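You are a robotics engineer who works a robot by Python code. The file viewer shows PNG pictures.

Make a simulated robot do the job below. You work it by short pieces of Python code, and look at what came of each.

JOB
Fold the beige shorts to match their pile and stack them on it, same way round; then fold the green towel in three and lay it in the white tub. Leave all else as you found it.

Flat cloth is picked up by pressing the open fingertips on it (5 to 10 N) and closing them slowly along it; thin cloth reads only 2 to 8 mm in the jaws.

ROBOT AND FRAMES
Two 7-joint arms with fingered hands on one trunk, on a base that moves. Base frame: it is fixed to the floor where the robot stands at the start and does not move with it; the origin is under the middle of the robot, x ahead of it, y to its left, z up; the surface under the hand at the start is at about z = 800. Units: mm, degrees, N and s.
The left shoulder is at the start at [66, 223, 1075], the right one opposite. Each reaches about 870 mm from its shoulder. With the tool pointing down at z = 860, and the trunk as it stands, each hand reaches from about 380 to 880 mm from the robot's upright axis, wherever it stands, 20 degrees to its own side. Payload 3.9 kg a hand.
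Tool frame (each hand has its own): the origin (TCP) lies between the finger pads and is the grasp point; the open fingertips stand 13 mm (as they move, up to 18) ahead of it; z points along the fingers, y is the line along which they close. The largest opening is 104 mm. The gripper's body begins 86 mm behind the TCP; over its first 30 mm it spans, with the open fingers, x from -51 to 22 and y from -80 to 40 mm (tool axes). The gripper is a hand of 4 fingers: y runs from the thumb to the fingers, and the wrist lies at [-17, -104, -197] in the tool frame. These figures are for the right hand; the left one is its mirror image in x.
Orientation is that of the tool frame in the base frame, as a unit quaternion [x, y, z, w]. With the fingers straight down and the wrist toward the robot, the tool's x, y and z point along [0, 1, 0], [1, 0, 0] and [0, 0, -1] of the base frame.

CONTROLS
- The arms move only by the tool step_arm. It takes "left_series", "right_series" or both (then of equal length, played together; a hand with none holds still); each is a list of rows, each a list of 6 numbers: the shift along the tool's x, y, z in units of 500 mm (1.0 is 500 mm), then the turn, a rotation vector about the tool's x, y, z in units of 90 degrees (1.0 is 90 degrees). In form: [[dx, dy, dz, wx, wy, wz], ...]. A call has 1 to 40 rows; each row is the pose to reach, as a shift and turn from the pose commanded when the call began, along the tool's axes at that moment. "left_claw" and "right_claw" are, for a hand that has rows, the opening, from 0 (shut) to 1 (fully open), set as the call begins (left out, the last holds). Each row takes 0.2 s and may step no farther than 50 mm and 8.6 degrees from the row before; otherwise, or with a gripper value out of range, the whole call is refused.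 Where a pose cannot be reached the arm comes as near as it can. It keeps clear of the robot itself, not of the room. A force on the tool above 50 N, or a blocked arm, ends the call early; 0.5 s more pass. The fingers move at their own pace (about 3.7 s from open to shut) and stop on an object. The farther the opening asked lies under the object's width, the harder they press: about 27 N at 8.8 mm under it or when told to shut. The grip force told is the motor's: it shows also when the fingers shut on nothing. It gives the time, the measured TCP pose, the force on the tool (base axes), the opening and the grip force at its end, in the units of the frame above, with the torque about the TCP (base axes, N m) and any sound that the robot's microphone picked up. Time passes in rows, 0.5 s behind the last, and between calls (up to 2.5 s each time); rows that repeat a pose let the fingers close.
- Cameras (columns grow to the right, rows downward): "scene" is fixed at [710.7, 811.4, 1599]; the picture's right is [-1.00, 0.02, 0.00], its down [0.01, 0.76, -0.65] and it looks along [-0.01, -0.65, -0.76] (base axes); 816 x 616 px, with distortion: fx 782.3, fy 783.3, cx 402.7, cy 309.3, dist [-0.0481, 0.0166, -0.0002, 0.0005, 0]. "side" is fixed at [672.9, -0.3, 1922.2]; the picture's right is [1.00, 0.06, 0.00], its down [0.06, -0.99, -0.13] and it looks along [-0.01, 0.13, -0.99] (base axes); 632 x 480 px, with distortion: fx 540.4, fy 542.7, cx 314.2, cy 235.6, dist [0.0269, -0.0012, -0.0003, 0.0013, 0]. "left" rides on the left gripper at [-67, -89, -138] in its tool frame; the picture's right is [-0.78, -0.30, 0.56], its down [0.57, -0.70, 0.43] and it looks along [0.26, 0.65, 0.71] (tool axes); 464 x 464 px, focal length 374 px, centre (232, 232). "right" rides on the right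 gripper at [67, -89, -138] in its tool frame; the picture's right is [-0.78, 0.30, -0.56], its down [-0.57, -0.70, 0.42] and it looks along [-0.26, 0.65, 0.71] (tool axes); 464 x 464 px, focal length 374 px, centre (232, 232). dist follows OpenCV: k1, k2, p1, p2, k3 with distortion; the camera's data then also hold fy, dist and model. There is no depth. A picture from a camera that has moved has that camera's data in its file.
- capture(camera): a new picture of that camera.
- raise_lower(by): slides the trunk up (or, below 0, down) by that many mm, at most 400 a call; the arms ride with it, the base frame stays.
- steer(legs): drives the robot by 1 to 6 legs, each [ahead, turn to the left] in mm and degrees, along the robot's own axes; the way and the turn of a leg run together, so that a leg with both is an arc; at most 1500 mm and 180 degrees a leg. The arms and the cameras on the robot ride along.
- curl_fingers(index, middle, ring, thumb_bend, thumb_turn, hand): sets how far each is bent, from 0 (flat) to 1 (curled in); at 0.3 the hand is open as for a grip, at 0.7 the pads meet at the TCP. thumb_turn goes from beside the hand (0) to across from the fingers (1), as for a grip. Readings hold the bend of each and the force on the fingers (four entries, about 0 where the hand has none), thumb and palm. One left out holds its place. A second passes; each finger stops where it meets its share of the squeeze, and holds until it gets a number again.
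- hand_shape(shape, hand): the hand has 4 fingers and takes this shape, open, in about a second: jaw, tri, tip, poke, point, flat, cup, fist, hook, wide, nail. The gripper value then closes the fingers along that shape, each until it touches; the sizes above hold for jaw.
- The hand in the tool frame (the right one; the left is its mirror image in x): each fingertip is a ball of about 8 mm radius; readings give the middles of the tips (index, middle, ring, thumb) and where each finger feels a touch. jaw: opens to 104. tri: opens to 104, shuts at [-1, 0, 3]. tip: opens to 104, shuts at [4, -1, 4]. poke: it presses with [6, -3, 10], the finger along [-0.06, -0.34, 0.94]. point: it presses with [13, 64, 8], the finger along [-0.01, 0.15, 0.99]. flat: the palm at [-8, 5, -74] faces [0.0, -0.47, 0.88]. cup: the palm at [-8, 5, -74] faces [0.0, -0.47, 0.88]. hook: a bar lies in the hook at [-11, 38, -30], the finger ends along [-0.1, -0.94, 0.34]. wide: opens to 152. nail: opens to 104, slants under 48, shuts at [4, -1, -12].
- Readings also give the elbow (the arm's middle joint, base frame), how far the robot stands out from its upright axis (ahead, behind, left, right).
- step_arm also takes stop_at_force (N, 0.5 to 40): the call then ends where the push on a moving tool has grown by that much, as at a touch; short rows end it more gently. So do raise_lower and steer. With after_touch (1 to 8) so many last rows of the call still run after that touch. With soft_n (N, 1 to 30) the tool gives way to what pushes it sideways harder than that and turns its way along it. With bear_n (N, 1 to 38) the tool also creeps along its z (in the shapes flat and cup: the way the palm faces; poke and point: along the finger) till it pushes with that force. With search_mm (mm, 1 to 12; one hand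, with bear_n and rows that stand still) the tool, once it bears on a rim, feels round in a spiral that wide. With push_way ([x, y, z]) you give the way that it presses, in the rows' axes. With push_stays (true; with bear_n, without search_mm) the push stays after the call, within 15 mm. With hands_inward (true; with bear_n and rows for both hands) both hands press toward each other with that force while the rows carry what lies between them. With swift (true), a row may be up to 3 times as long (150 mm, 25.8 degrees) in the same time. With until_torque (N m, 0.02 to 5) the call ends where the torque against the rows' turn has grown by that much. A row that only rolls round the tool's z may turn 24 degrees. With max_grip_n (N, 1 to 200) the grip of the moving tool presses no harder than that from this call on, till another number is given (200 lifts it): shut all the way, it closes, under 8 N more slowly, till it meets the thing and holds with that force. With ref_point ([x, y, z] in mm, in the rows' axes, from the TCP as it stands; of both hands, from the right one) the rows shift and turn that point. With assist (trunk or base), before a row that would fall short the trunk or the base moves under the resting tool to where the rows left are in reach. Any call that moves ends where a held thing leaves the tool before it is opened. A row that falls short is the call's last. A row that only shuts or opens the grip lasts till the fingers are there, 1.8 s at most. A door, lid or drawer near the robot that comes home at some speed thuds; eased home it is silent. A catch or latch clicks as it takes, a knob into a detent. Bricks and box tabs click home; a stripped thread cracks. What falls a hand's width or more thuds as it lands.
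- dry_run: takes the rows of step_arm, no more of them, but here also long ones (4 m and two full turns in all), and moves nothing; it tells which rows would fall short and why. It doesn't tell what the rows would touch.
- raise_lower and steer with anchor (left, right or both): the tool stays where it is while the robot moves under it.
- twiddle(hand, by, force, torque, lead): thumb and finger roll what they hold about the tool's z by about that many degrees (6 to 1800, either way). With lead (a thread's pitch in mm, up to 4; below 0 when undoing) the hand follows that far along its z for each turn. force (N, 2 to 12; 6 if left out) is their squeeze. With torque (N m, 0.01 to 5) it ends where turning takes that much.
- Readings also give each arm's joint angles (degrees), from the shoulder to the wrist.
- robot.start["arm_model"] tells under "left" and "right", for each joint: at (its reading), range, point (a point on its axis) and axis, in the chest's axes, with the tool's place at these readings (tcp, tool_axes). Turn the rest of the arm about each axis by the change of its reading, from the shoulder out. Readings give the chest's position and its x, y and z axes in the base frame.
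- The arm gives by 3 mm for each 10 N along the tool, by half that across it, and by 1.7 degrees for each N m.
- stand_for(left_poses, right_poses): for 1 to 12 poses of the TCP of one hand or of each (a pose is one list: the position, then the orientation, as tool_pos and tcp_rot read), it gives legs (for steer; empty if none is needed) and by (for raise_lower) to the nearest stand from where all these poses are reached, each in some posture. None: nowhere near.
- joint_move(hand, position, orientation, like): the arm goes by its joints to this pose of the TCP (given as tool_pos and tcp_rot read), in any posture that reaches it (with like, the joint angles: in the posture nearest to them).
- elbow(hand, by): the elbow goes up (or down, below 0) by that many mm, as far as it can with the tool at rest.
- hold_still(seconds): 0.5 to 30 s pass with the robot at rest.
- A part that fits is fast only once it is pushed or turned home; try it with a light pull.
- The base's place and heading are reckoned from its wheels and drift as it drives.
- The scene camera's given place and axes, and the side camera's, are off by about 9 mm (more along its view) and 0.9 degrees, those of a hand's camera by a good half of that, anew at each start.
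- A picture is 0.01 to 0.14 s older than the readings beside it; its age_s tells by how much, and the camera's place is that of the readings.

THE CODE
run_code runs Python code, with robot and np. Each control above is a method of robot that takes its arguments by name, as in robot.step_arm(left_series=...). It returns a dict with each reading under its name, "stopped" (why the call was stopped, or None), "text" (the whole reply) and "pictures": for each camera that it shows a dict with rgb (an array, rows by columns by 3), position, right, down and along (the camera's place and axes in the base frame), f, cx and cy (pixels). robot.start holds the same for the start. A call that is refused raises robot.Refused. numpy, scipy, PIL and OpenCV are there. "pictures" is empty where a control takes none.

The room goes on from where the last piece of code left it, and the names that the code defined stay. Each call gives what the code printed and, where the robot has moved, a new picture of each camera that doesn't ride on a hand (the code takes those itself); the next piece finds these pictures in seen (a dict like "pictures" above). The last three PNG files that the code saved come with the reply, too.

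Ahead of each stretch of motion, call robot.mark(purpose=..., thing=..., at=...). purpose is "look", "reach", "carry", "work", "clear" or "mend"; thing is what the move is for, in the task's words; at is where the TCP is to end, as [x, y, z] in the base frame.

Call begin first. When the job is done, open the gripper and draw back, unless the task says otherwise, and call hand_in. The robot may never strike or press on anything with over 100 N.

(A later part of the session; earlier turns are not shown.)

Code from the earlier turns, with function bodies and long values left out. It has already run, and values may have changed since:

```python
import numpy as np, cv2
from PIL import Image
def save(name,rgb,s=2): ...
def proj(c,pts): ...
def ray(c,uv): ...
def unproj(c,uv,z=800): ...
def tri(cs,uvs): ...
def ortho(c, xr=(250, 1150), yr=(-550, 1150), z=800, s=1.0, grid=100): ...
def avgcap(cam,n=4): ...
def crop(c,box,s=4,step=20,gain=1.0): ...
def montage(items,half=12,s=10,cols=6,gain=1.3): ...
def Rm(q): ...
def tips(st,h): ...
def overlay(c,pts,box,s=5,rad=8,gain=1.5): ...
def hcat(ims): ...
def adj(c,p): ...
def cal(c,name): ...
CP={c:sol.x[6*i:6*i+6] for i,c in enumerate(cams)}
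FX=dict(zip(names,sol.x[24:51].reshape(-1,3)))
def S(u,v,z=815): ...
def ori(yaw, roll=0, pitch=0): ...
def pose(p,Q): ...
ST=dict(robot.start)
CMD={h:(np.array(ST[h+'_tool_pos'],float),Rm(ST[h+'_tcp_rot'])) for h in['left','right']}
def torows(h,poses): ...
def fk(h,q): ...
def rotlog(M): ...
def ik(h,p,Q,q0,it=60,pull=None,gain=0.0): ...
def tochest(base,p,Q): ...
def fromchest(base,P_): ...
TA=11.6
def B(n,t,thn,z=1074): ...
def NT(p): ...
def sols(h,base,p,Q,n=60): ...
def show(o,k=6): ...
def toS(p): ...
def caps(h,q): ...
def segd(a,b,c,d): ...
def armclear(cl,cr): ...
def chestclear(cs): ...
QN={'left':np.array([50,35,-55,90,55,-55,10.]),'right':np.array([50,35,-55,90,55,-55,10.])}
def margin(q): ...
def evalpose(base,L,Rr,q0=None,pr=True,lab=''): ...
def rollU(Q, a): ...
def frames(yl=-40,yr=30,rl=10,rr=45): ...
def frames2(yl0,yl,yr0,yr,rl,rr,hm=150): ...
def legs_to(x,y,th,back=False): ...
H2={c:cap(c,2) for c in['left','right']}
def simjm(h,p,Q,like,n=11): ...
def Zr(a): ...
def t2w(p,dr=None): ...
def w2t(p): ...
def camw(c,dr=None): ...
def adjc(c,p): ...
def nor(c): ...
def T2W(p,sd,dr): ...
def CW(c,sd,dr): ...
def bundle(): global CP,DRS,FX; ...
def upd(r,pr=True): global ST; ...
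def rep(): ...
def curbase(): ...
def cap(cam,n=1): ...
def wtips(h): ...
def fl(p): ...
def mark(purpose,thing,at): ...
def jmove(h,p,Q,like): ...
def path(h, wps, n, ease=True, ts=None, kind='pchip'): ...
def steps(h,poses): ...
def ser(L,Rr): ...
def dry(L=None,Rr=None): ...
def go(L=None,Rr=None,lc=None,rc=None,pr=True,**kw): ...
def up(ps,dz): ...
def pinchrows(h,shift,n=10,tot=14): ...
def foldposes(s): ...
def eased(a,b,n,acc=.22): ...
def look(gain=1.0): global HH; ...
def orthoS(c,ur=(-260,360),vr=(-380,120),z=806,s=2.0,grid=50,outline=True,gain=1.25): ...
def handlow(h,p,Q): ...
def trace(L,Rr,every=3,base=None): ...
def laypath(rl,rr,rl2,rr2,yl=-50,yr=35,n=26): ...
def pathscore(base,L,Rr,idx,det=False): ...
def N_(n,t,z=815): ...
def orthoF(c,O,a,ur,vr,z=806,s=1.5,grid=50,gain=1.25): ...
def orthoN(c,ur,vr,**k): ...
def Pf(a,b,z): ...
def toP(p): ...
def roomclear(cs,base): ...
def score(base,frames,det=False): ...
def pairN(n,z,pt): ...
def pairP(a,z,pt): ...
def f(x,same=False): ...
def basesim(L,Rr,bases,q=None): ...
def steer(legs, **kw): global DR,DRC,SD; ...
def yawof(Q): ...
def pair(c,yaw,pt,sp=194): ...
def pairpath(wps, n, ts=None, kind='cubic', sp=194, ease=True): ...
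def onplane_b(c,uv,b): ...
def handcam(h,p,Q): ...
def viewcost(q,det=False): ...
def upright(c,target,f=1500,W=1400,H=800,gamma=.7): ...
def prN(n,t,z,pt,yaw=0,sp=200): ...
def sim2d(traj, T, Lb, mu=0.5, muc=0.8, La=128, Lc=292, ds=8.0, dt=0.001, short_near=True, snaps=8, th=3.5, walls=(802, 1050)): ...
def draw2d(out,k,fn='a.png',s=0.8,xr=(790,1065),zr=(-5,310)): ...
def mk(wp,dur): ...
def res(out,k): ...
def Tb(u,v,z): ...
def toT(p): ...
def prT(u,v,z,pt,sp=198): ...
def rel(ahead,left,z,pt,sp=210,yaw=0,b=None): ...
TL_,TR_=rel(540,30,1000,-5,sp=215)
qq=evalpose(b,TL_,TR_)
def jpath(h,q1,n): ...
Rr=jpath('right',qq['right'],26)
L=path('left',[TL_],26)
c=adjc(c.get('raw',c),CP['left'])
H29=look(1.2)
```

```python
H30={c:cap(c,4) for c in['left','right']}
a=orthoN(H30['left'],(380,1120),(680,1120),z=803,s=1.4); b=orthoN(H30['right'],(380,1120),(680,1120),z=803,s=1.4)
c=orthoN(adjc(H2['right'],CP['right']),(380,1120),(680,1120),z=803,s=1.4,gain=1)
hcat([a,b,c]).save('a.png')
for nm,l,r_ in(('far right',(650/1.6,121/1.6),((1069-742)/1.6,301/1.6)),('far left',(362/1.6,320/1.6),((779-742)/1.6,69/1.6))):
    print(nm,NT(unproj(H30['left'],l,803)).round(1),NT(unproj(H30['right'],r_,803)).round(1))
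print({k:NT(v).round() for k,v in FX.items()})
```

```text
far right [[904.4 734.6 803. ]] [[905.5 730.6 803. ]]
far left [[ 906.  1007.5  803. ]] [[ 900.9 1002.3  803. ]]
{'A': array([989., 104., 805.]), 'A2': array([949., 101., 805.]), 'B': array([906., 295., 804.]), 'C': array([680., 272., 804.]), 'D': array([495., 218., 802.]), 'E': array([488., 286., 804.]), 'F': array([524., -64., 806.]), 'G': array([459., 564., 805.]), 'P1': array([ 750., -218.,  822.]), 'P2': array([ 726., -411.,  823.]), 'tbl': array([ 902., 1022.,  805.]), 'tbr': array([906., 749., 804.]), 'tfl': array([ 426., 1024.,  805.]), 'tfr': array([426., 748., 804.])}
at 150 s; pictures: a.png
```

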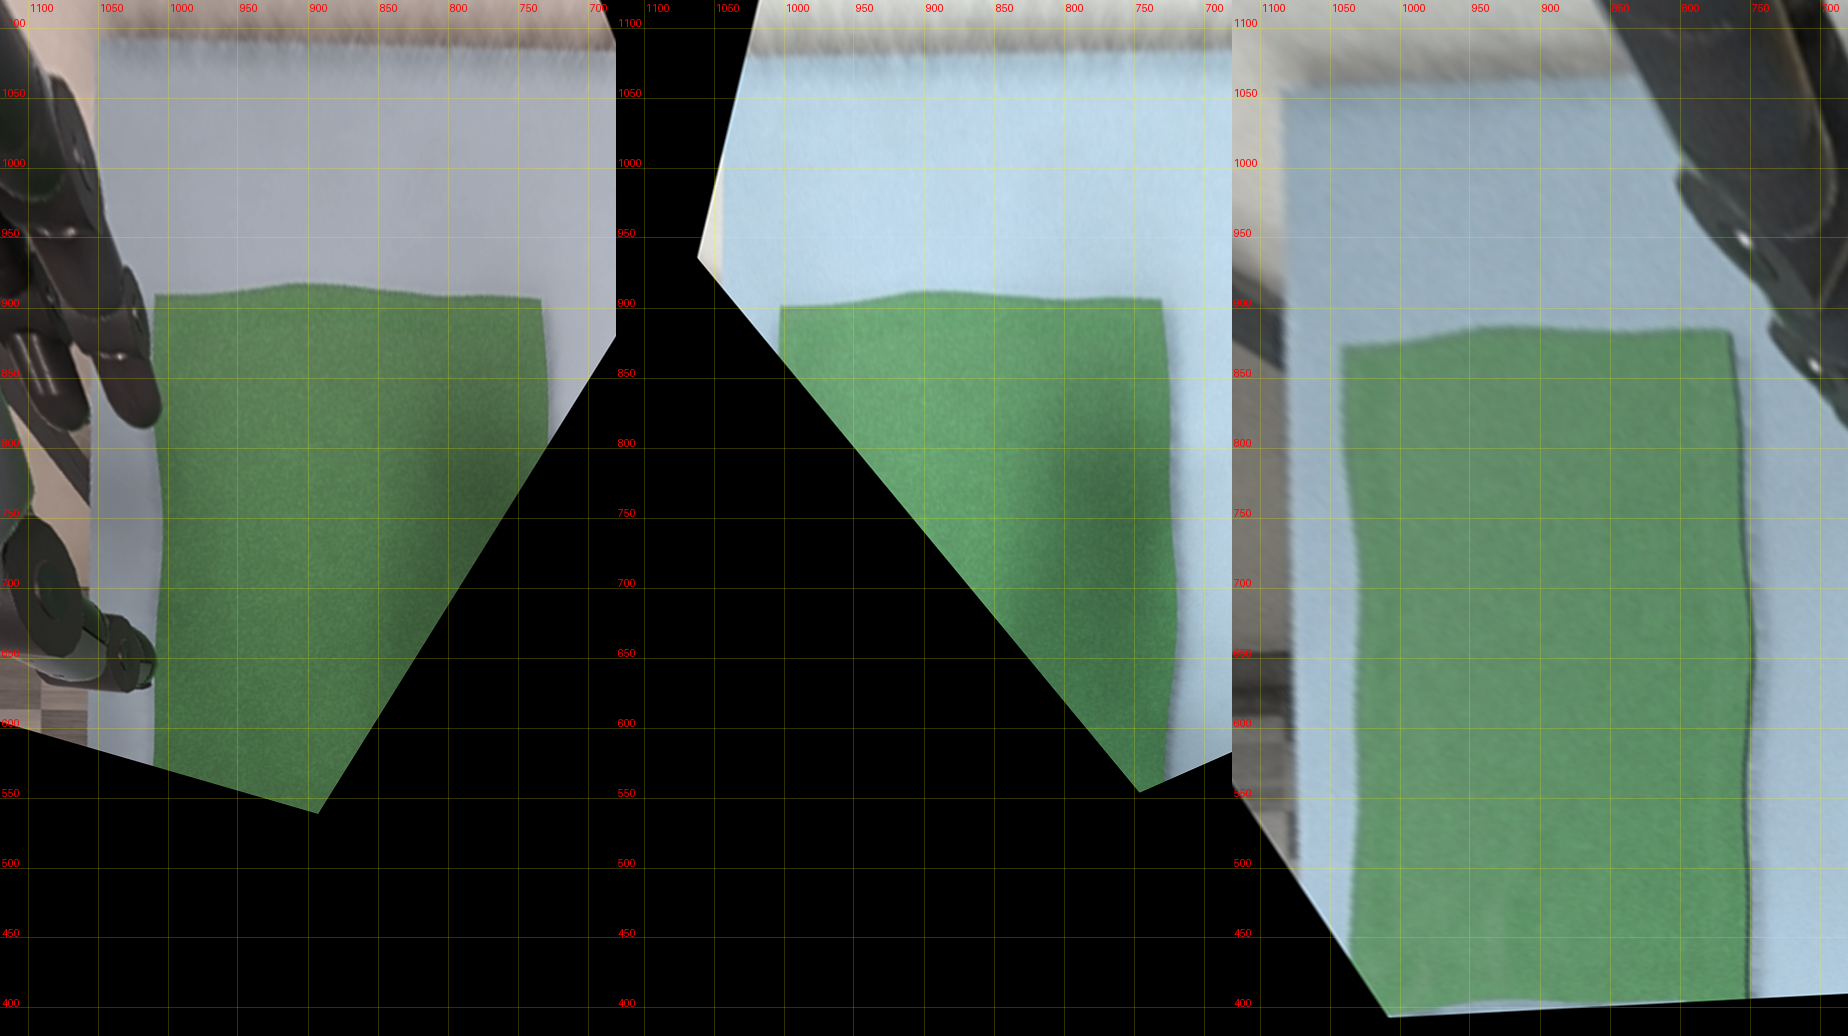

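```python
L,Rr=pairpath([(N_(715,855,915),TA+1,-3,200),(N_(749,865,824),TA,-1,197)],16,kind='cubic')
print(steps('left',L),steps('right',Rr)); trace(L,Rr,4)
if dry(L,Rr):
    mark('reach','green towel',N_(749,865,815))
    go(L,Rr,stop_at_force=None) if False else go(L,Rr)
    H31=look(1.3)
    a=orthoN(H31['left'],(680,960),(680,1060),z=803,s=2); b=orthoN(H31['right'],(680,960),(680,1060),z=803,s=2); hcat([a,b]).save('b.png')
    print(NT(wtips('left')).round(),NT(wtips('right')).round())
```

```text
(np.float64(19.873968862826665), np.float64(0.5955404426549502)) (np.float64(18.782191803268173), np.float64(0.8281746623373563))
0  | l e0 m13 [ 42  64 -54 131  30 -79  75] ch156 tb290 wl536 low179 ez1148 | r e0 m19 [ 28  27 -39 123   8 -96  52] ch88 tb162 wl517 low179 ez1007 aa33
4  | l e0 m26 [ 41  57 -52 118  29 -72  66] ch146 tb260 wl482 low147 ez1122 | r e0 m26 [ 33  26 -42 110  10 -89  56] ch86 tb172 wl470 low147 ez1020 aa26
8  | l e0 m43 [ 41  49 -53 101  29 -64  58] ch133 tb210 wl425 low97 ez1097 | r e0 m36 [ 39  23 -47  93  10 -79  60] ch80 tb181 wl421 low97 ez1031 aa18
12  | l e0 m59 [ 41  41 -54  85  27 -55  52] ch117 tb144 wl392 low29 ez1072 | r e0 m43 [ 42  20 -52  78  11 -69  63] ch72 tb144 wl391 low29 ez1034 aa15
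15  | l e0 m60 [ 41  37 -54  80  27 -53  50] ch110 tb121 wl383 low6 ez1063 | r e0 m41 [ 43  18 -54  72  11 -65  64] ch69 tb121 wl383 low6 ez1035 aa15
every row is in reach
t 153.9 stopped None base NT [  75.   754.8 1227.9] thn 4.1
  left [ 539.5 1094.4  824.4] S [139.6 681.2 824.4] NT [748.6 963.6] F [0.1, 0.6, 0.4] w 55.0 g 0.1 ff [0.0, 0.0, 0.0, 0.1, 0.1, 0.1]
     q [46.2, 42.4, -64.4, 80.9, 30.2, -48.9, 58.0] elbow NT [ 338. 1144. 1092.]
  right [579.6 902.1 824.1] S [120.  485.8 824.1] NT [749.2 767.1] F [0.0, -0.2, 0.0] w 56.1 g 0.1 ff [0.0, 0.1, 0.1, 0.1, 0.0, 0.0]
     q [39.1, 13.5, -46.6, 70.7, 5.7, -65.7, 58.4] elbow NT [ 371.  530. 1020.]
  extra {"left joints allow a turn about the tool's z of": [80.0, -40.0], "right joints allow a turn about the tool's z of": [40.0, -90.0]}
[[785. 953. 821.]
 [784. 975. 821.]
 [785. 997. 825.]
 [711. 964. 820.]] [[786. 778. 820.]
 [787. 756. 820.]
 [785. 734. 825.]
 [713. 768. 820.]]
at 154 s; pictures: scene, side, a.png, b.png
```

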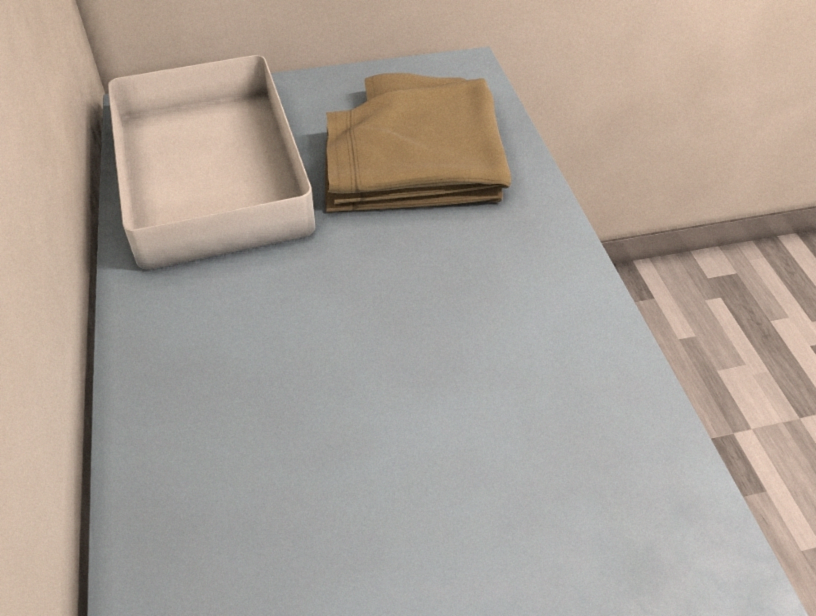

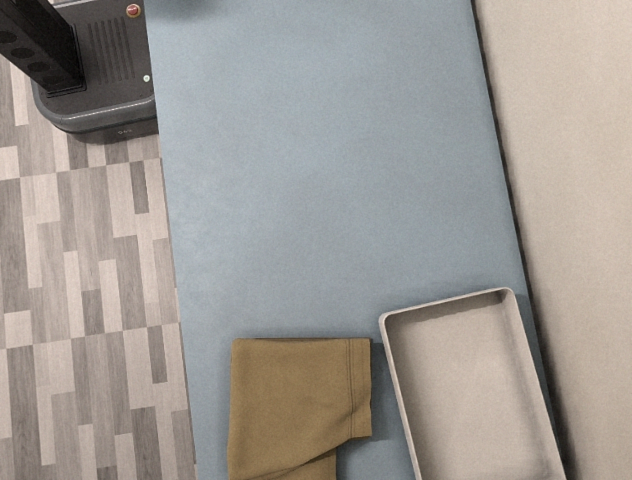

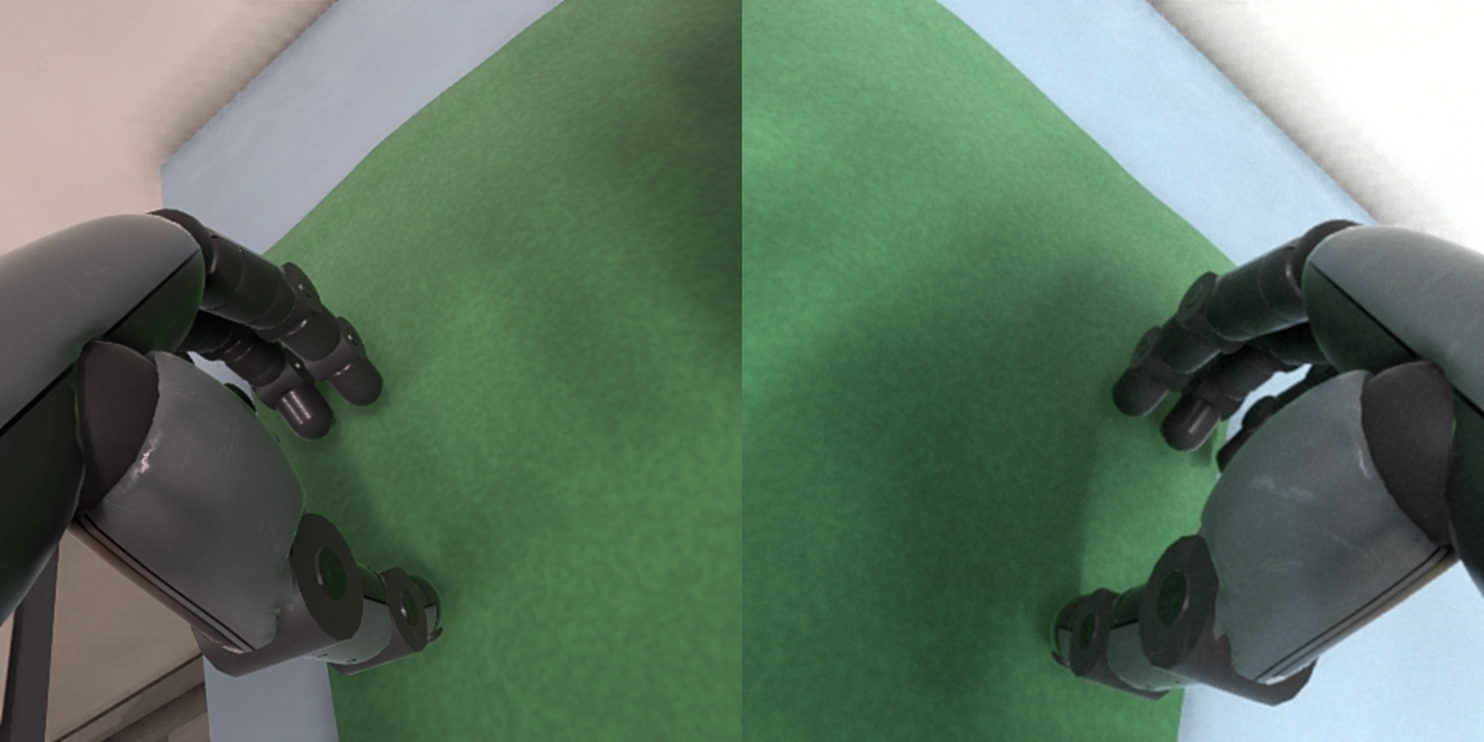

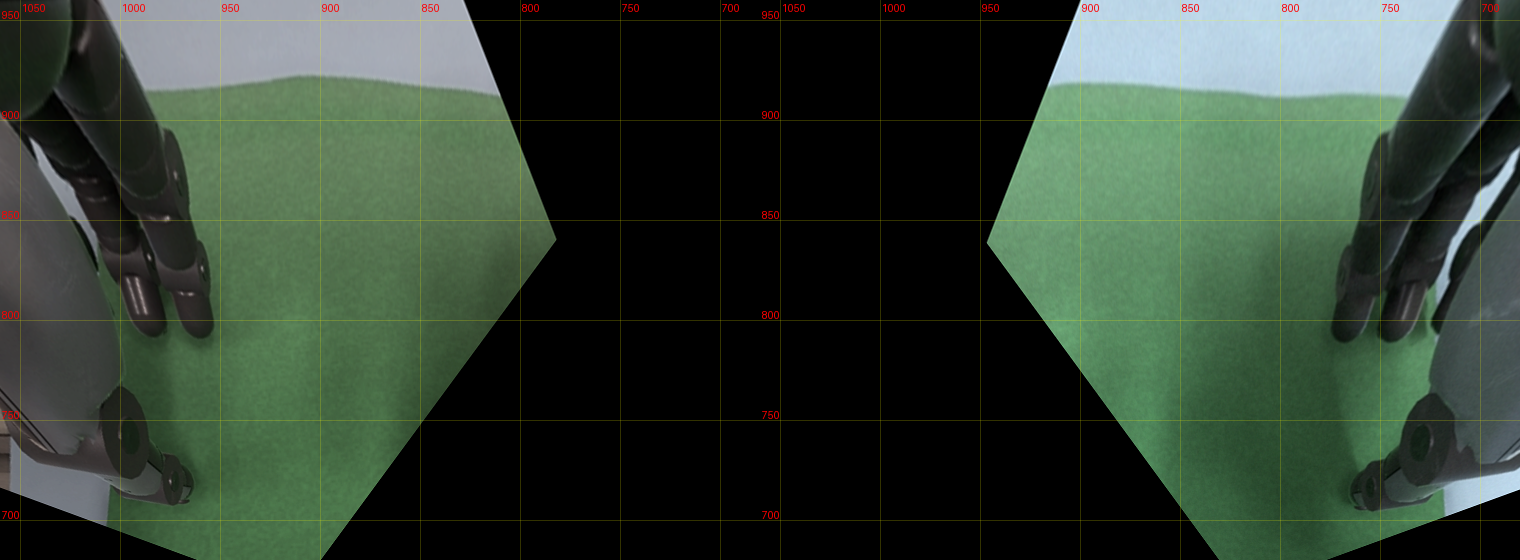

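```python
mark('reach','green towel',N_(749,865,815))
L=[(CMD['left'][0]+[0,0,-min(6,2*(i+1))],CMD['left'][1]) for i in range(8)]; Rr=[(CMD['right'][0]+[0,0,-min(6,2*(i+1))],CMD['right'][1]) for i in range(8)]
go(L,Rr,bear_n=7)
if not ST['stopped'] and min(ST['left_ft_force'][2],ST['right_ft_force'][2])>4:
    go(pinchrows('left',0,tot=15),pinchrows('right',0,tot=15),lc=0,rc=0,bear_n=8)
H32=look(1.3)
```

```text
t 156.0 stopped None base NT [  73.   754.4 1228. ] thn 4.1
  left [ 539.9 1094.5  815.3] S [140.  681.2 815.3] NT [749.  963.6] F [1.3, 0.6, 7.8] w 57.5 g 0.2 ff [0.0, 0.0, 0.0, 0.0, 0.1, 0.1]
     q [45.8, 41.2, -64.7, 78.8, 29.4, -47.5, 57.9] elbow NT [ 339. 1138. 1087.]
  right [579.7 901.8 814.8] S [120.  485.4 814.8] NT [749.2 766.8] F [0.6, -1.1, 6.1] w 56.6 g 0.1 ff [0.0, 0.0, 0.0, 0.0, 0.1, 0.1]
     q [39.1, 12.9, -46.9, 68.7, 5.4, -64.1, 58.6] elbow NT [ 371.  533. 1019.]
  extra {'left_mean force': [0.75, 0.79, 7.11], 'right_mean force': [0.6, -0.97, 7.21], "left joints allow a turn about the tool's z of": [30.0, -40.0], "right joints allow a turn about the tool's z of": [40.0, -90.0]}
t 161.6 stopped None base NT [  72.   754.4 1228. ] thn 4.1
  left [ 539.  1092.2  815.4] S [138.4 679.3 815.4] NT [747.6 961.5] F [-0.4, -1.7, 8.3] w 0.0 g 27.2 ff [0.0, 0.0, 0.0, 0.1, 0.0, 0.1]
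     q [45.7, 41.1, -64.6, 79.0, 29.1, -47.5, 58.2] elbow NT [ 338. 1139. 1086.]
  right [578.6 903.3 814.7] S [119.3 487.2 814.7] NT [748.4 768.5] F [-0.9, 1.0, 8.1] w 0.0 g 26.9 ff [0.0, 0.0, 0.1, 0.0, 0.0, 0.1]
     q [39.0, 12.7, -47.0, 68.6, 5.0, -63.8, 59.0] elbow NT [ 370.  534. 1019.]
  extra {'left_mean force': [-0.42, -1.77, 7.89], 'right_mean force': [-1.14, 1.27, 7.69], "left joints allow a turn about the tool's z of": [30.0, -40.0], "right joints allow a turn about the tool's z of": [40.0, -90.0]}
at 162 s; pictures: scene, side, a.png
```

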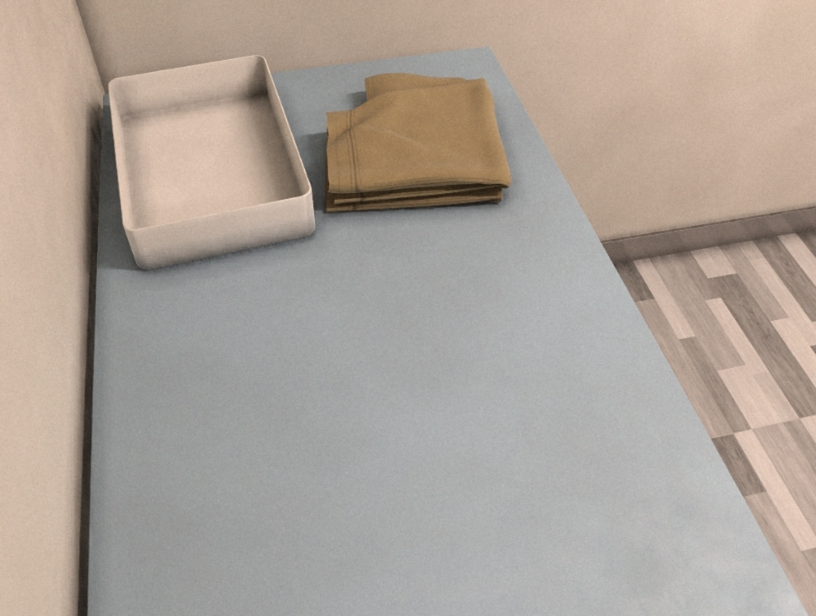

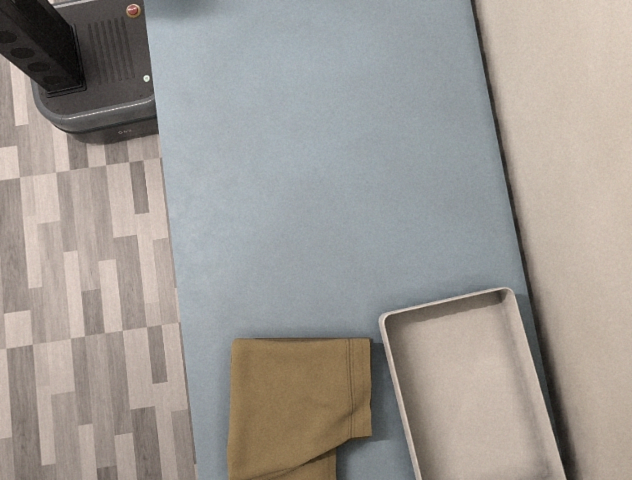

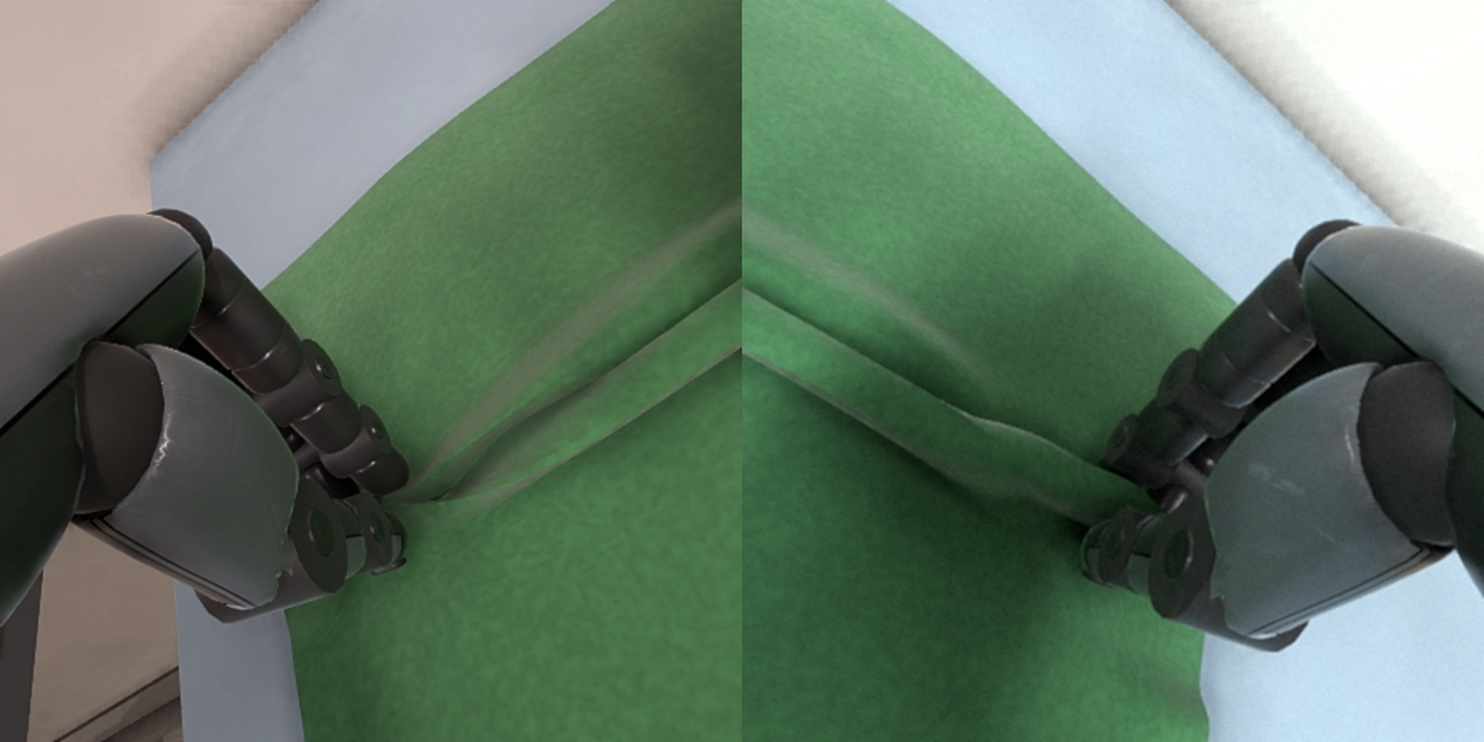

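```python
H32={c:cap(c,6) for c in['left','right']}
def z_(c,box,s=5,g=.6):
    x=np.asarray(c['rgb'],float)[box[1]:box[3],box[0]:box[2]]; x=(255*np.clip(x/200,0,1)**g).astype(np.uint8); return Image.fromarray(x).resize((x.shape[1]*s,x.shape[0]*s),Image.BICUBIC)
hcat([z_(H32['left'],(180,230,350,390)),z_(H32['right'],(120,230,290,390))]).save('a.png')
a=orthoN(H32['left'],(660,960),(680,1060),z=806,s=2); b=orthoN(H32['right'],(660,960),(680,1060),z=806,s=2); hcat([a,b]).save('b.png')
print(ST['left_fingertips'],ST['right_fingertips'],ST['left_bend'],ST['right_bend']); print(ST['text'][-900:])
```

```text
[[-6.9, 2.3, 4.7], [11.7, 4.1, 3.6], [29.4, 0.5, 1.2], [1.6, -15.7, 3.1]] [[6.6, 2.9, 3.8], [-11.0, 1.4, 4.2], [-28.6, 0.2, 1.2], [-0.5, -15.0, 2.4]] [0.7, 0.71, 0.71, 0.66, 1.0] [0.7, 0.71, 0.72, 0.65, 1.0]
.9, 902.4, 814.7]
right_tcp_rot: [0.63, 0.777, 0.01, 0.007]
right_ft_force: [-0.9, 1.0, 8.1]
right_mean force: [-1.14, 1.27, 7.69]
right_torque: [-0.01, 0.12, 0.02]
right_grip_width: 0.0
right_grasp_force: 26.9
right_shape: jaw
right_bend: [0.7, 0.71, 0.72, 0.65, 1.0]
right_finger forces: [0.0, 0.0, 0.1, 0.0, 0.0, 0.1]
right_fingertips: [[6.6, 2.9, 3.8], [-11.0, 1.4, 4.2], [-28.6, 0.2, 1.2], [-0.5, -15.0, 2.4]]
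right_joint angles: [39.0, 12.7, -47.0, 68.6, 5.0, -63.8, 59.0]
right_elbow: [229.0, 594.8, 1018.8]
left joints allow a turn about the tool's z of: [30.0, -40.0]
right joints allow a turn about the tool's z of: [40.0, -90.0]
trunk travel left (down, up): [-680.0, 260.0]
robot x, y, heading: [-106.5, 749.1, 16.2]
stands out: [730.0, 240.0, 440.0, 320.0]
chest position: [-108.0, 748.8, 1228.0]
chest axes: [[0.9611, 0.2762, 0.0023], [-0.2762, 0.9611, 0.0002], [-0.0022, -0.0008, 1.0]]
at 162 s; pictures: a.png, b.png
```

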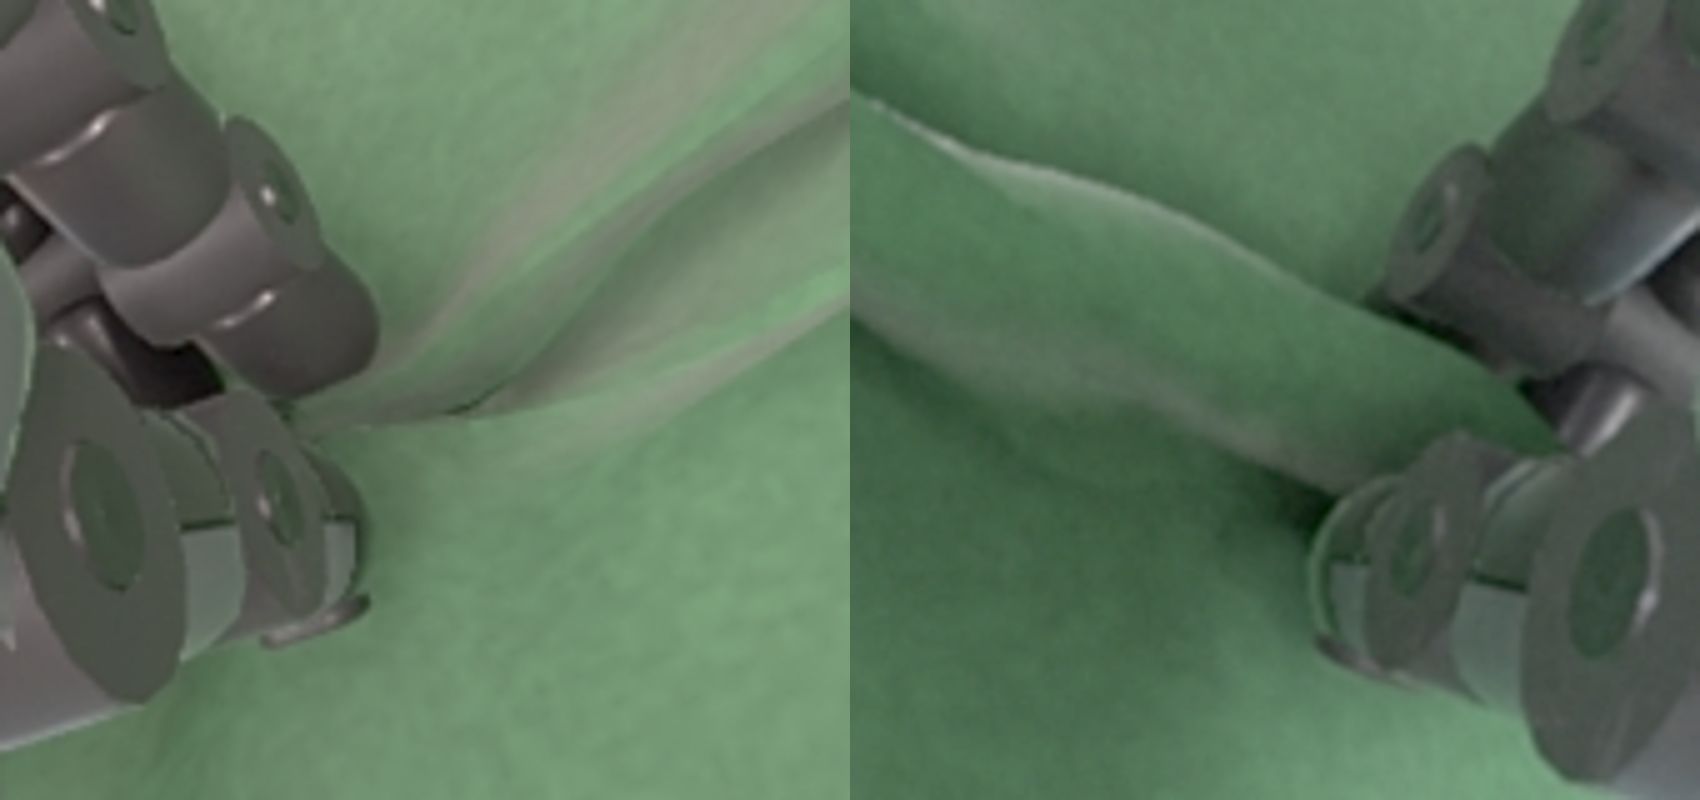

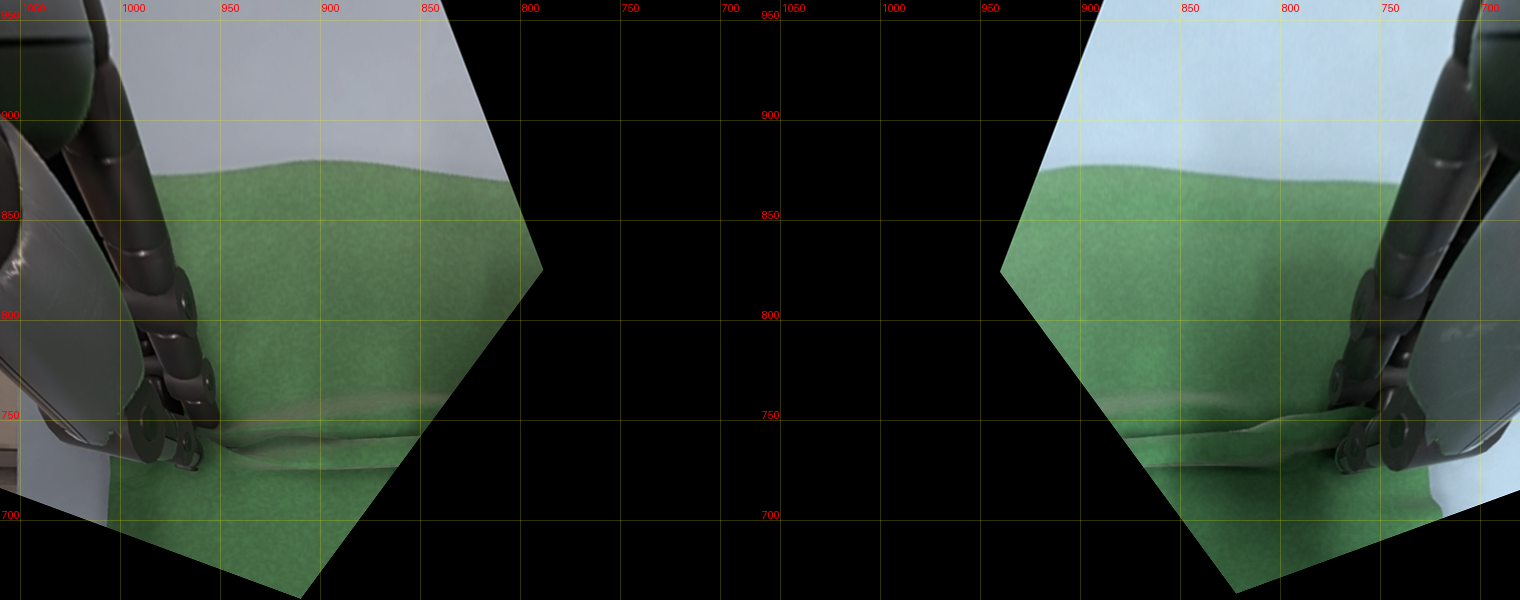

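```python
mark('work','green towel',N_(735,865,890))
L,Rr=pairpath([(N_(738,865,890),TA,-3,194)],9,kind='pchip')
go(L,Rr)
H33=look(1.3)
hcat([z_(H33['left'],(180,230,350,390)),z_(H33['right'],(120,230,290,390))]).save('b.png')
```

```text
t 163.7 stopped None base NT [  74.7  754.9 1227.9] thn 4.1
  left [ 530.9 1091.3  884.4] S [130.4 680.8 884.4] NT [739.5 962.2] F [0.6, -2.8, 0.6] w 0.0 g 26.2 ff [0.2, 0.0, 0.1, 0.0, 0.0, 0.0]
     q [46.6, 47.8, -60.3, 91.5, 31.9, -55.8, 57.9] elbow NT [ 331. 1165. 1109.]
  right [569.5 900.5 884.2] S [109.9 487.2 884.2] NT [739.  767.6] F [-0.9, 2.9, -0.6] w 0.0 g 26.9 ff [0.1, 0.1, 0.0, 0.0, 0.1, 0.0]
     q [38.3, 15.4, -43.4, 81.9, 5.1, -74.4, 56.4] elbow NT [ 371.  519. 1020.]
  extra {"left joints allow a turn about the tool's z of": [100.0, -40.0], "right joints allow a turn about the tool's z of": [40.0, -110.0]}
at 164 s; pictures: scene, side, a.png, b.png
```

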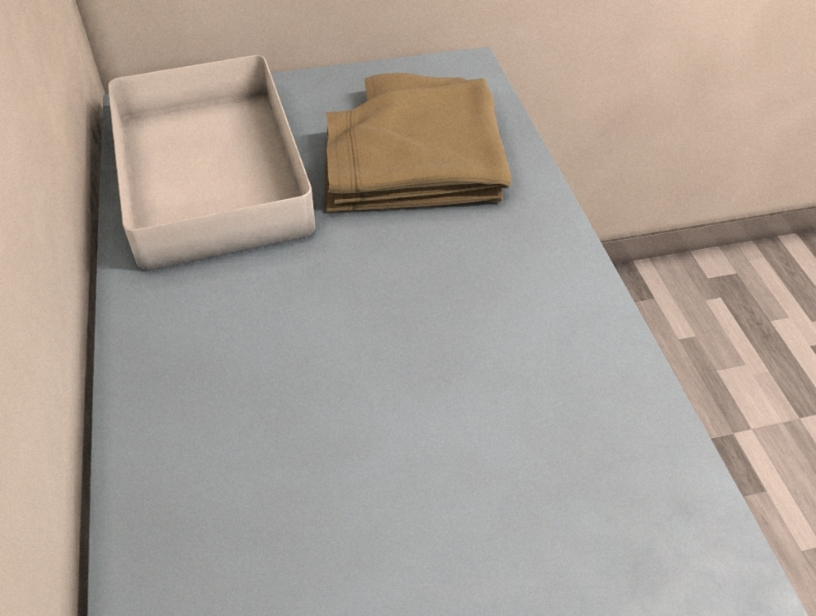

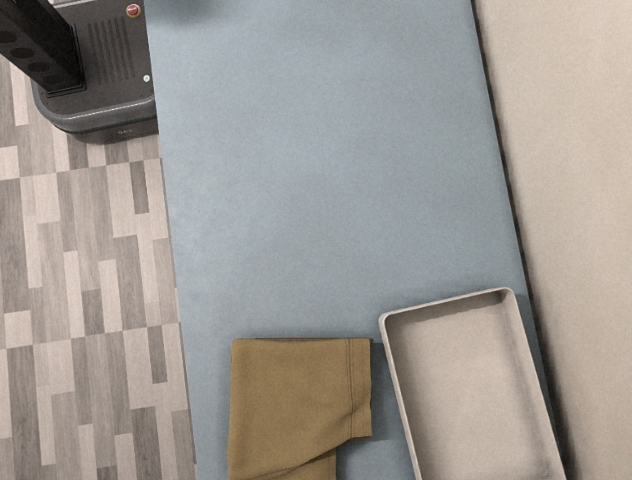

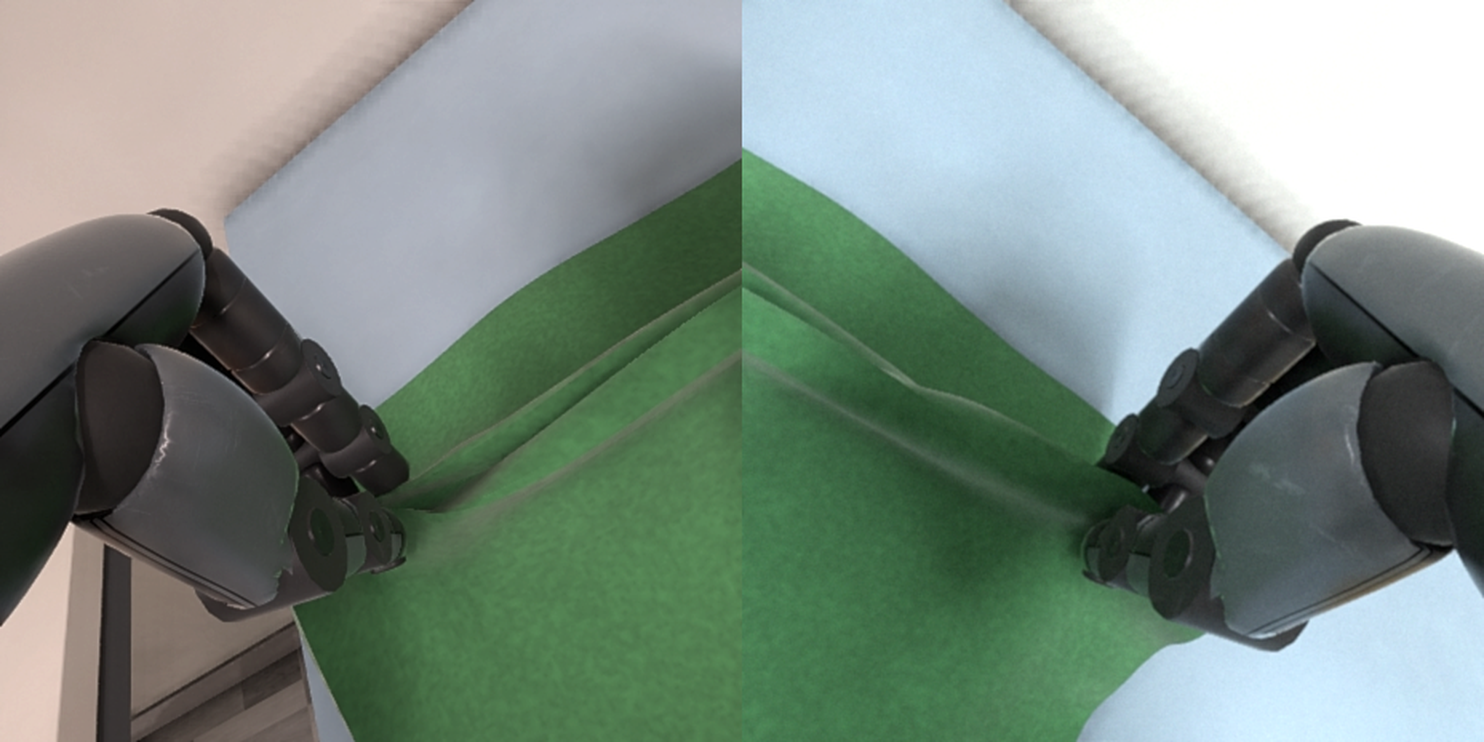

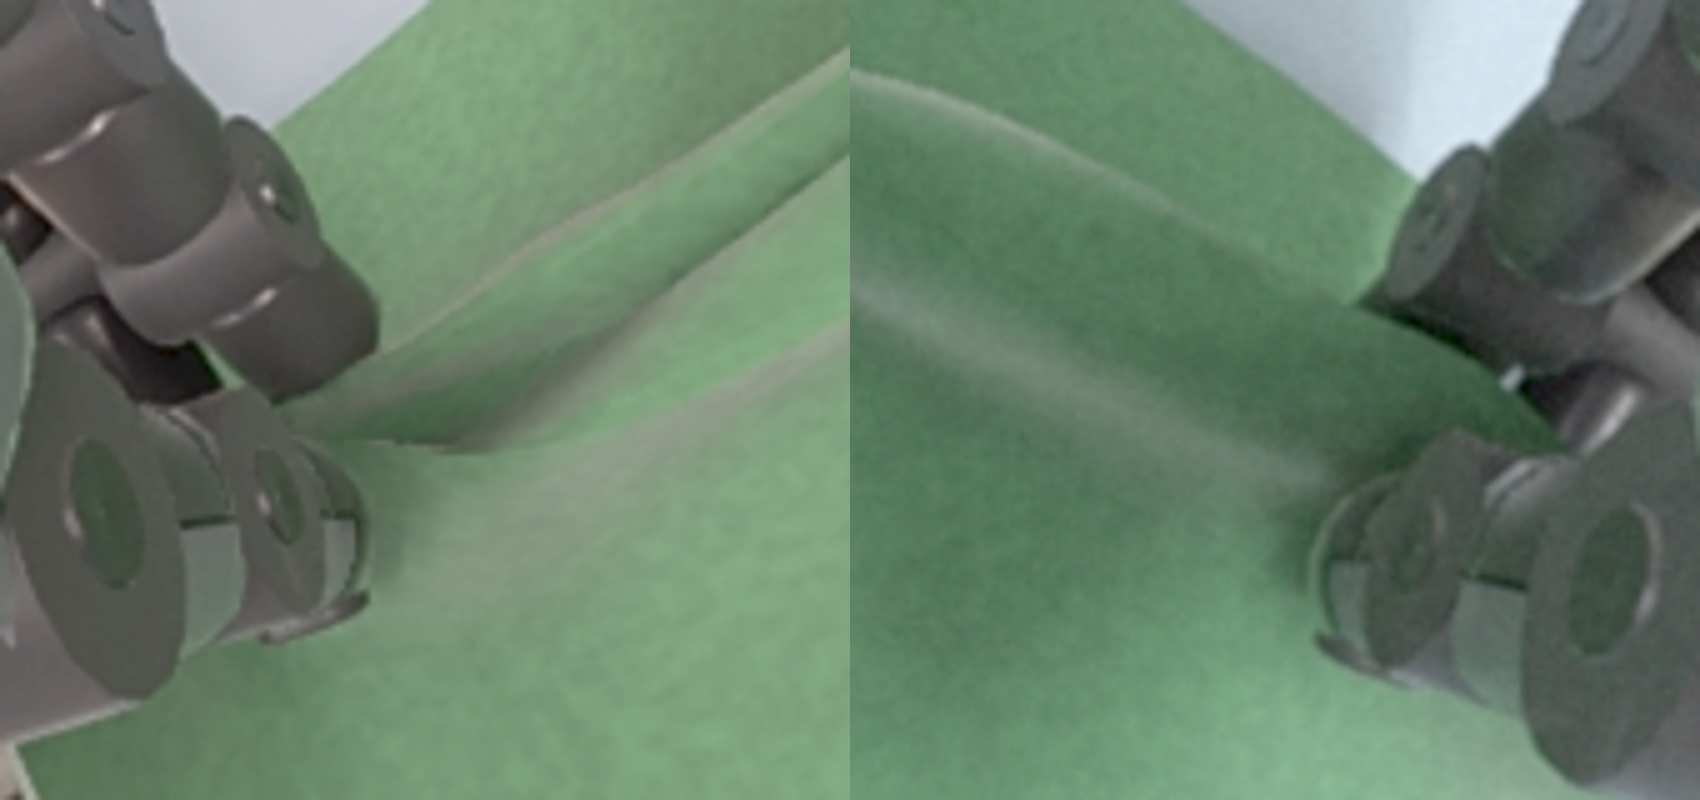

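```python
b=curbase(); qn={h:np.array(ST[h+'_joint angles']) for h in QN}
for cz in(1228,1280):
  for ah,pt in((540,-35),(570,-25),(570,-35),(600,-25),(600,-35)):
    bb=(b[0],b[1],b[2],cz); F=rel(ah,30,1215,pt,sp=194,b=bb); print(cz,ah,pt,score(bb,[F],True).round())
Ftub=[prT(-60,0,1215,-28,194),prT(-60,0,1100,-15,194),prT(30,0,1038,-15,194),prT(97,0,958,-20,194),prT(10,0,915,-15,194),prT(-26,0,835,-10,194),prT(-41,0,840,-3,194)]
out=[]
for n in(230,260,290):
  for t in(-130,-160,-190):
    for th in(-5,0,5,10):
      for z in(1228,1270):
        out.append((score(B(n,t,th,z),Ftub),n,t,th,z))
out.sort(reverse=True)
for o in out[:14]: print(np.round(o))
```

```text
1228 540 -35 [[ 10. 308. 121. 270. 566.  25. 293. 110. 276. 550.  52.]]
1228 570 -25 [[ 35. 283. 131. 313. 520.  38. 270. 117. 317. 504.  52.]]
1228 570 -35 [[ 26. 292. 122. 275. 536.  40. 278. 110. 281. 520.  52.]]
1228 600 -25 [[ 52. 266. 130. 319. 490.  51. 253. 117. 324. 474.  52.]]
1228 600 -35 [[ 44. 274. 122. 281. 506.  57. 261. 111. 287. 490.  52.]]
1280 540 -35 [[ 11. 307. 115. 295. 566.  26. 292. 104. 290. 550.  52.]]
1280 570 -25 [[ 32. 286. 125. 330. 520.  46. 272. 112. 330. 504.  52.]]
1280 570 -35 [[ 27. 291. 115. 298. 536.  41. 277. 104. 296. 520.  52.]]
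1280 600 -25 [[ 49. 269. 126. 337. 490.  63. 255. 113. 338. 474.  52.]]
1280 600 -35 [[ 44. 274. 115. 303. 506.  57. 261. 105. 303. 490.  52.]]
[  28.  290. -160.    5. 1228.]
[  27.  290. -130.    0. 1270.]
[  26.  290. -160.    5. 1270.]
[  26.  290. -160.    0. 1270.]
[  25.  260. -130.   -5. 1228.]
[  25.  260. -130.   -5. 1270.]
[  21.  290. -130.    0. 1228.]
[  20.  290. -130.    5. 1228.]
[  20.  290. -190.   10. 1228.]
[  20.  290. -190.    5. 1270.]
[  19.  260. -160.    0. 1228.]
[  19.  290. -160.    0. 1228.]
[  18.  290. -130.   -5. 1270.]
[  17.  260. -160.    0. 1270.]
at 164 s; pictures: none, as the robot has not moved
```

```python
b=curbase(); F=rel(582,35,1219,-25,sp=193); cc=(F[0][0]+F[1][0])/2; print(NT(cc))
L,Rr=pairpath([(N_(700,856,1020),TA+1.5,-11,192.5),(cc,b[2],-25,192.5)],24,kind='cubic')
print(steps('left',L),steps('right',Rr)); trace(L,Rr,4)
if dry(L,Rr):
    mark('work','green towel',cc)
    go(L,Rr); H34=look(1.3)
```

```text
[ 652.7  831.5 1219. ]
(np.float64(18.682049486511684), np.float64(1.3079323552895414)) (np.float64(18.492549170816286), np.float64(1.3079323552895414))
0  | l e0 m52 [ 46  47 -59  92  32 -56  57] ch130 tb181 wl397 low67 ez1106 | r e0 m39 [ 39  16 -44  82   6 -75  57] ch63 tb173 wl398 low67 ez1023 aa13
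4  | l e0 m44 [ 43  49 -53 100  29 -62  57] ch133 tb218 wl416 low107 ez1104 | r e0 m36 [ 40  20 -46  91   7 -79  59] ch74 tb181 wl415 low107 ez1031 aa12
8  | l e0 m32 [ 41  53 -46 112  27 -70  59] ch140 tb270 wl448 low177 ez1110 | r e0 m29 [ 41  25 -45 103   8 -86  60] ch85 tb194 wl444 low177 ez1044 aa11
12  | l e0 m23 [ 41  54 -40 121  27 -77  60] ch143 tb278 wl479 low247 ez1118 | r e0 m22 [ 44  28 -43 112   9 -93  60] ch94 tb212 wl471 low247 ez1062 aa10
16  | l e0 m17 [ 44  54 -35 127  27 -85  60] ch143 tb286 wl508 low318 ez1129 | r e0 m17 [ 48  31 -39 119  11 -98  58] ch102 tb235 wl496 low318 ez1085 aa10
20  | l e0 m14 [ 48  52 -31 130  27 -92  60] ch140 tb296 wl533 low380 ez1142 | r e0 m13 [  53   33  -36  124   14 -102   57] ch108 tb260 wl517 low380 ez1110 aa10
23  | l e0 m13 [ 50  51 -30 131  27 -94  60] ch139 tb297 wl538 low395 ez1144 | r e0 m13 [  55   34  -35  124   15 -102   57] ch110 tb268 wl522 low395 ez1118 aa10
every row is in reach
t 169.1 stopped None base NT [  74.8  755.  1227.6] thn 4.1
  left [ 445.2 1039.  1218.4] S [  33.   656.7 1218.4] NT [645.  928.2] F [1.0, -2.0, 0.2] w 0.0 g 27.0 ff [0.0, 0.0, 0.1, 0.0, 0.1, 0.0]
     q [58.6, 66.9, -41.2, 133.2, 35.6, -85.3, 71.4] elbow NT [ 314. 1218. 1216.]
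  right [ 498.5  854.3 1218.7] S [  28.2  464.5 1218.7] NT [660.1 736.6] F [-1.0, 2.5, -0.8] w 0.0 g 27.3 ff [0.0, 0.1, 0.0, 0.0, 0.0, 0.1]
     q [50.8, 22.8, -30.2, 122.2, 5.6, -104.9, 47.4] elbow NT [ 420.  497. 1083.]
  extra {"left joints allow a turn about the tool's z of": [240.0, -50.0], "right joints allow a turn about the tool's z of": [20.0, -250.0]}
at 170 s; pictures: scene, side, a.png
```

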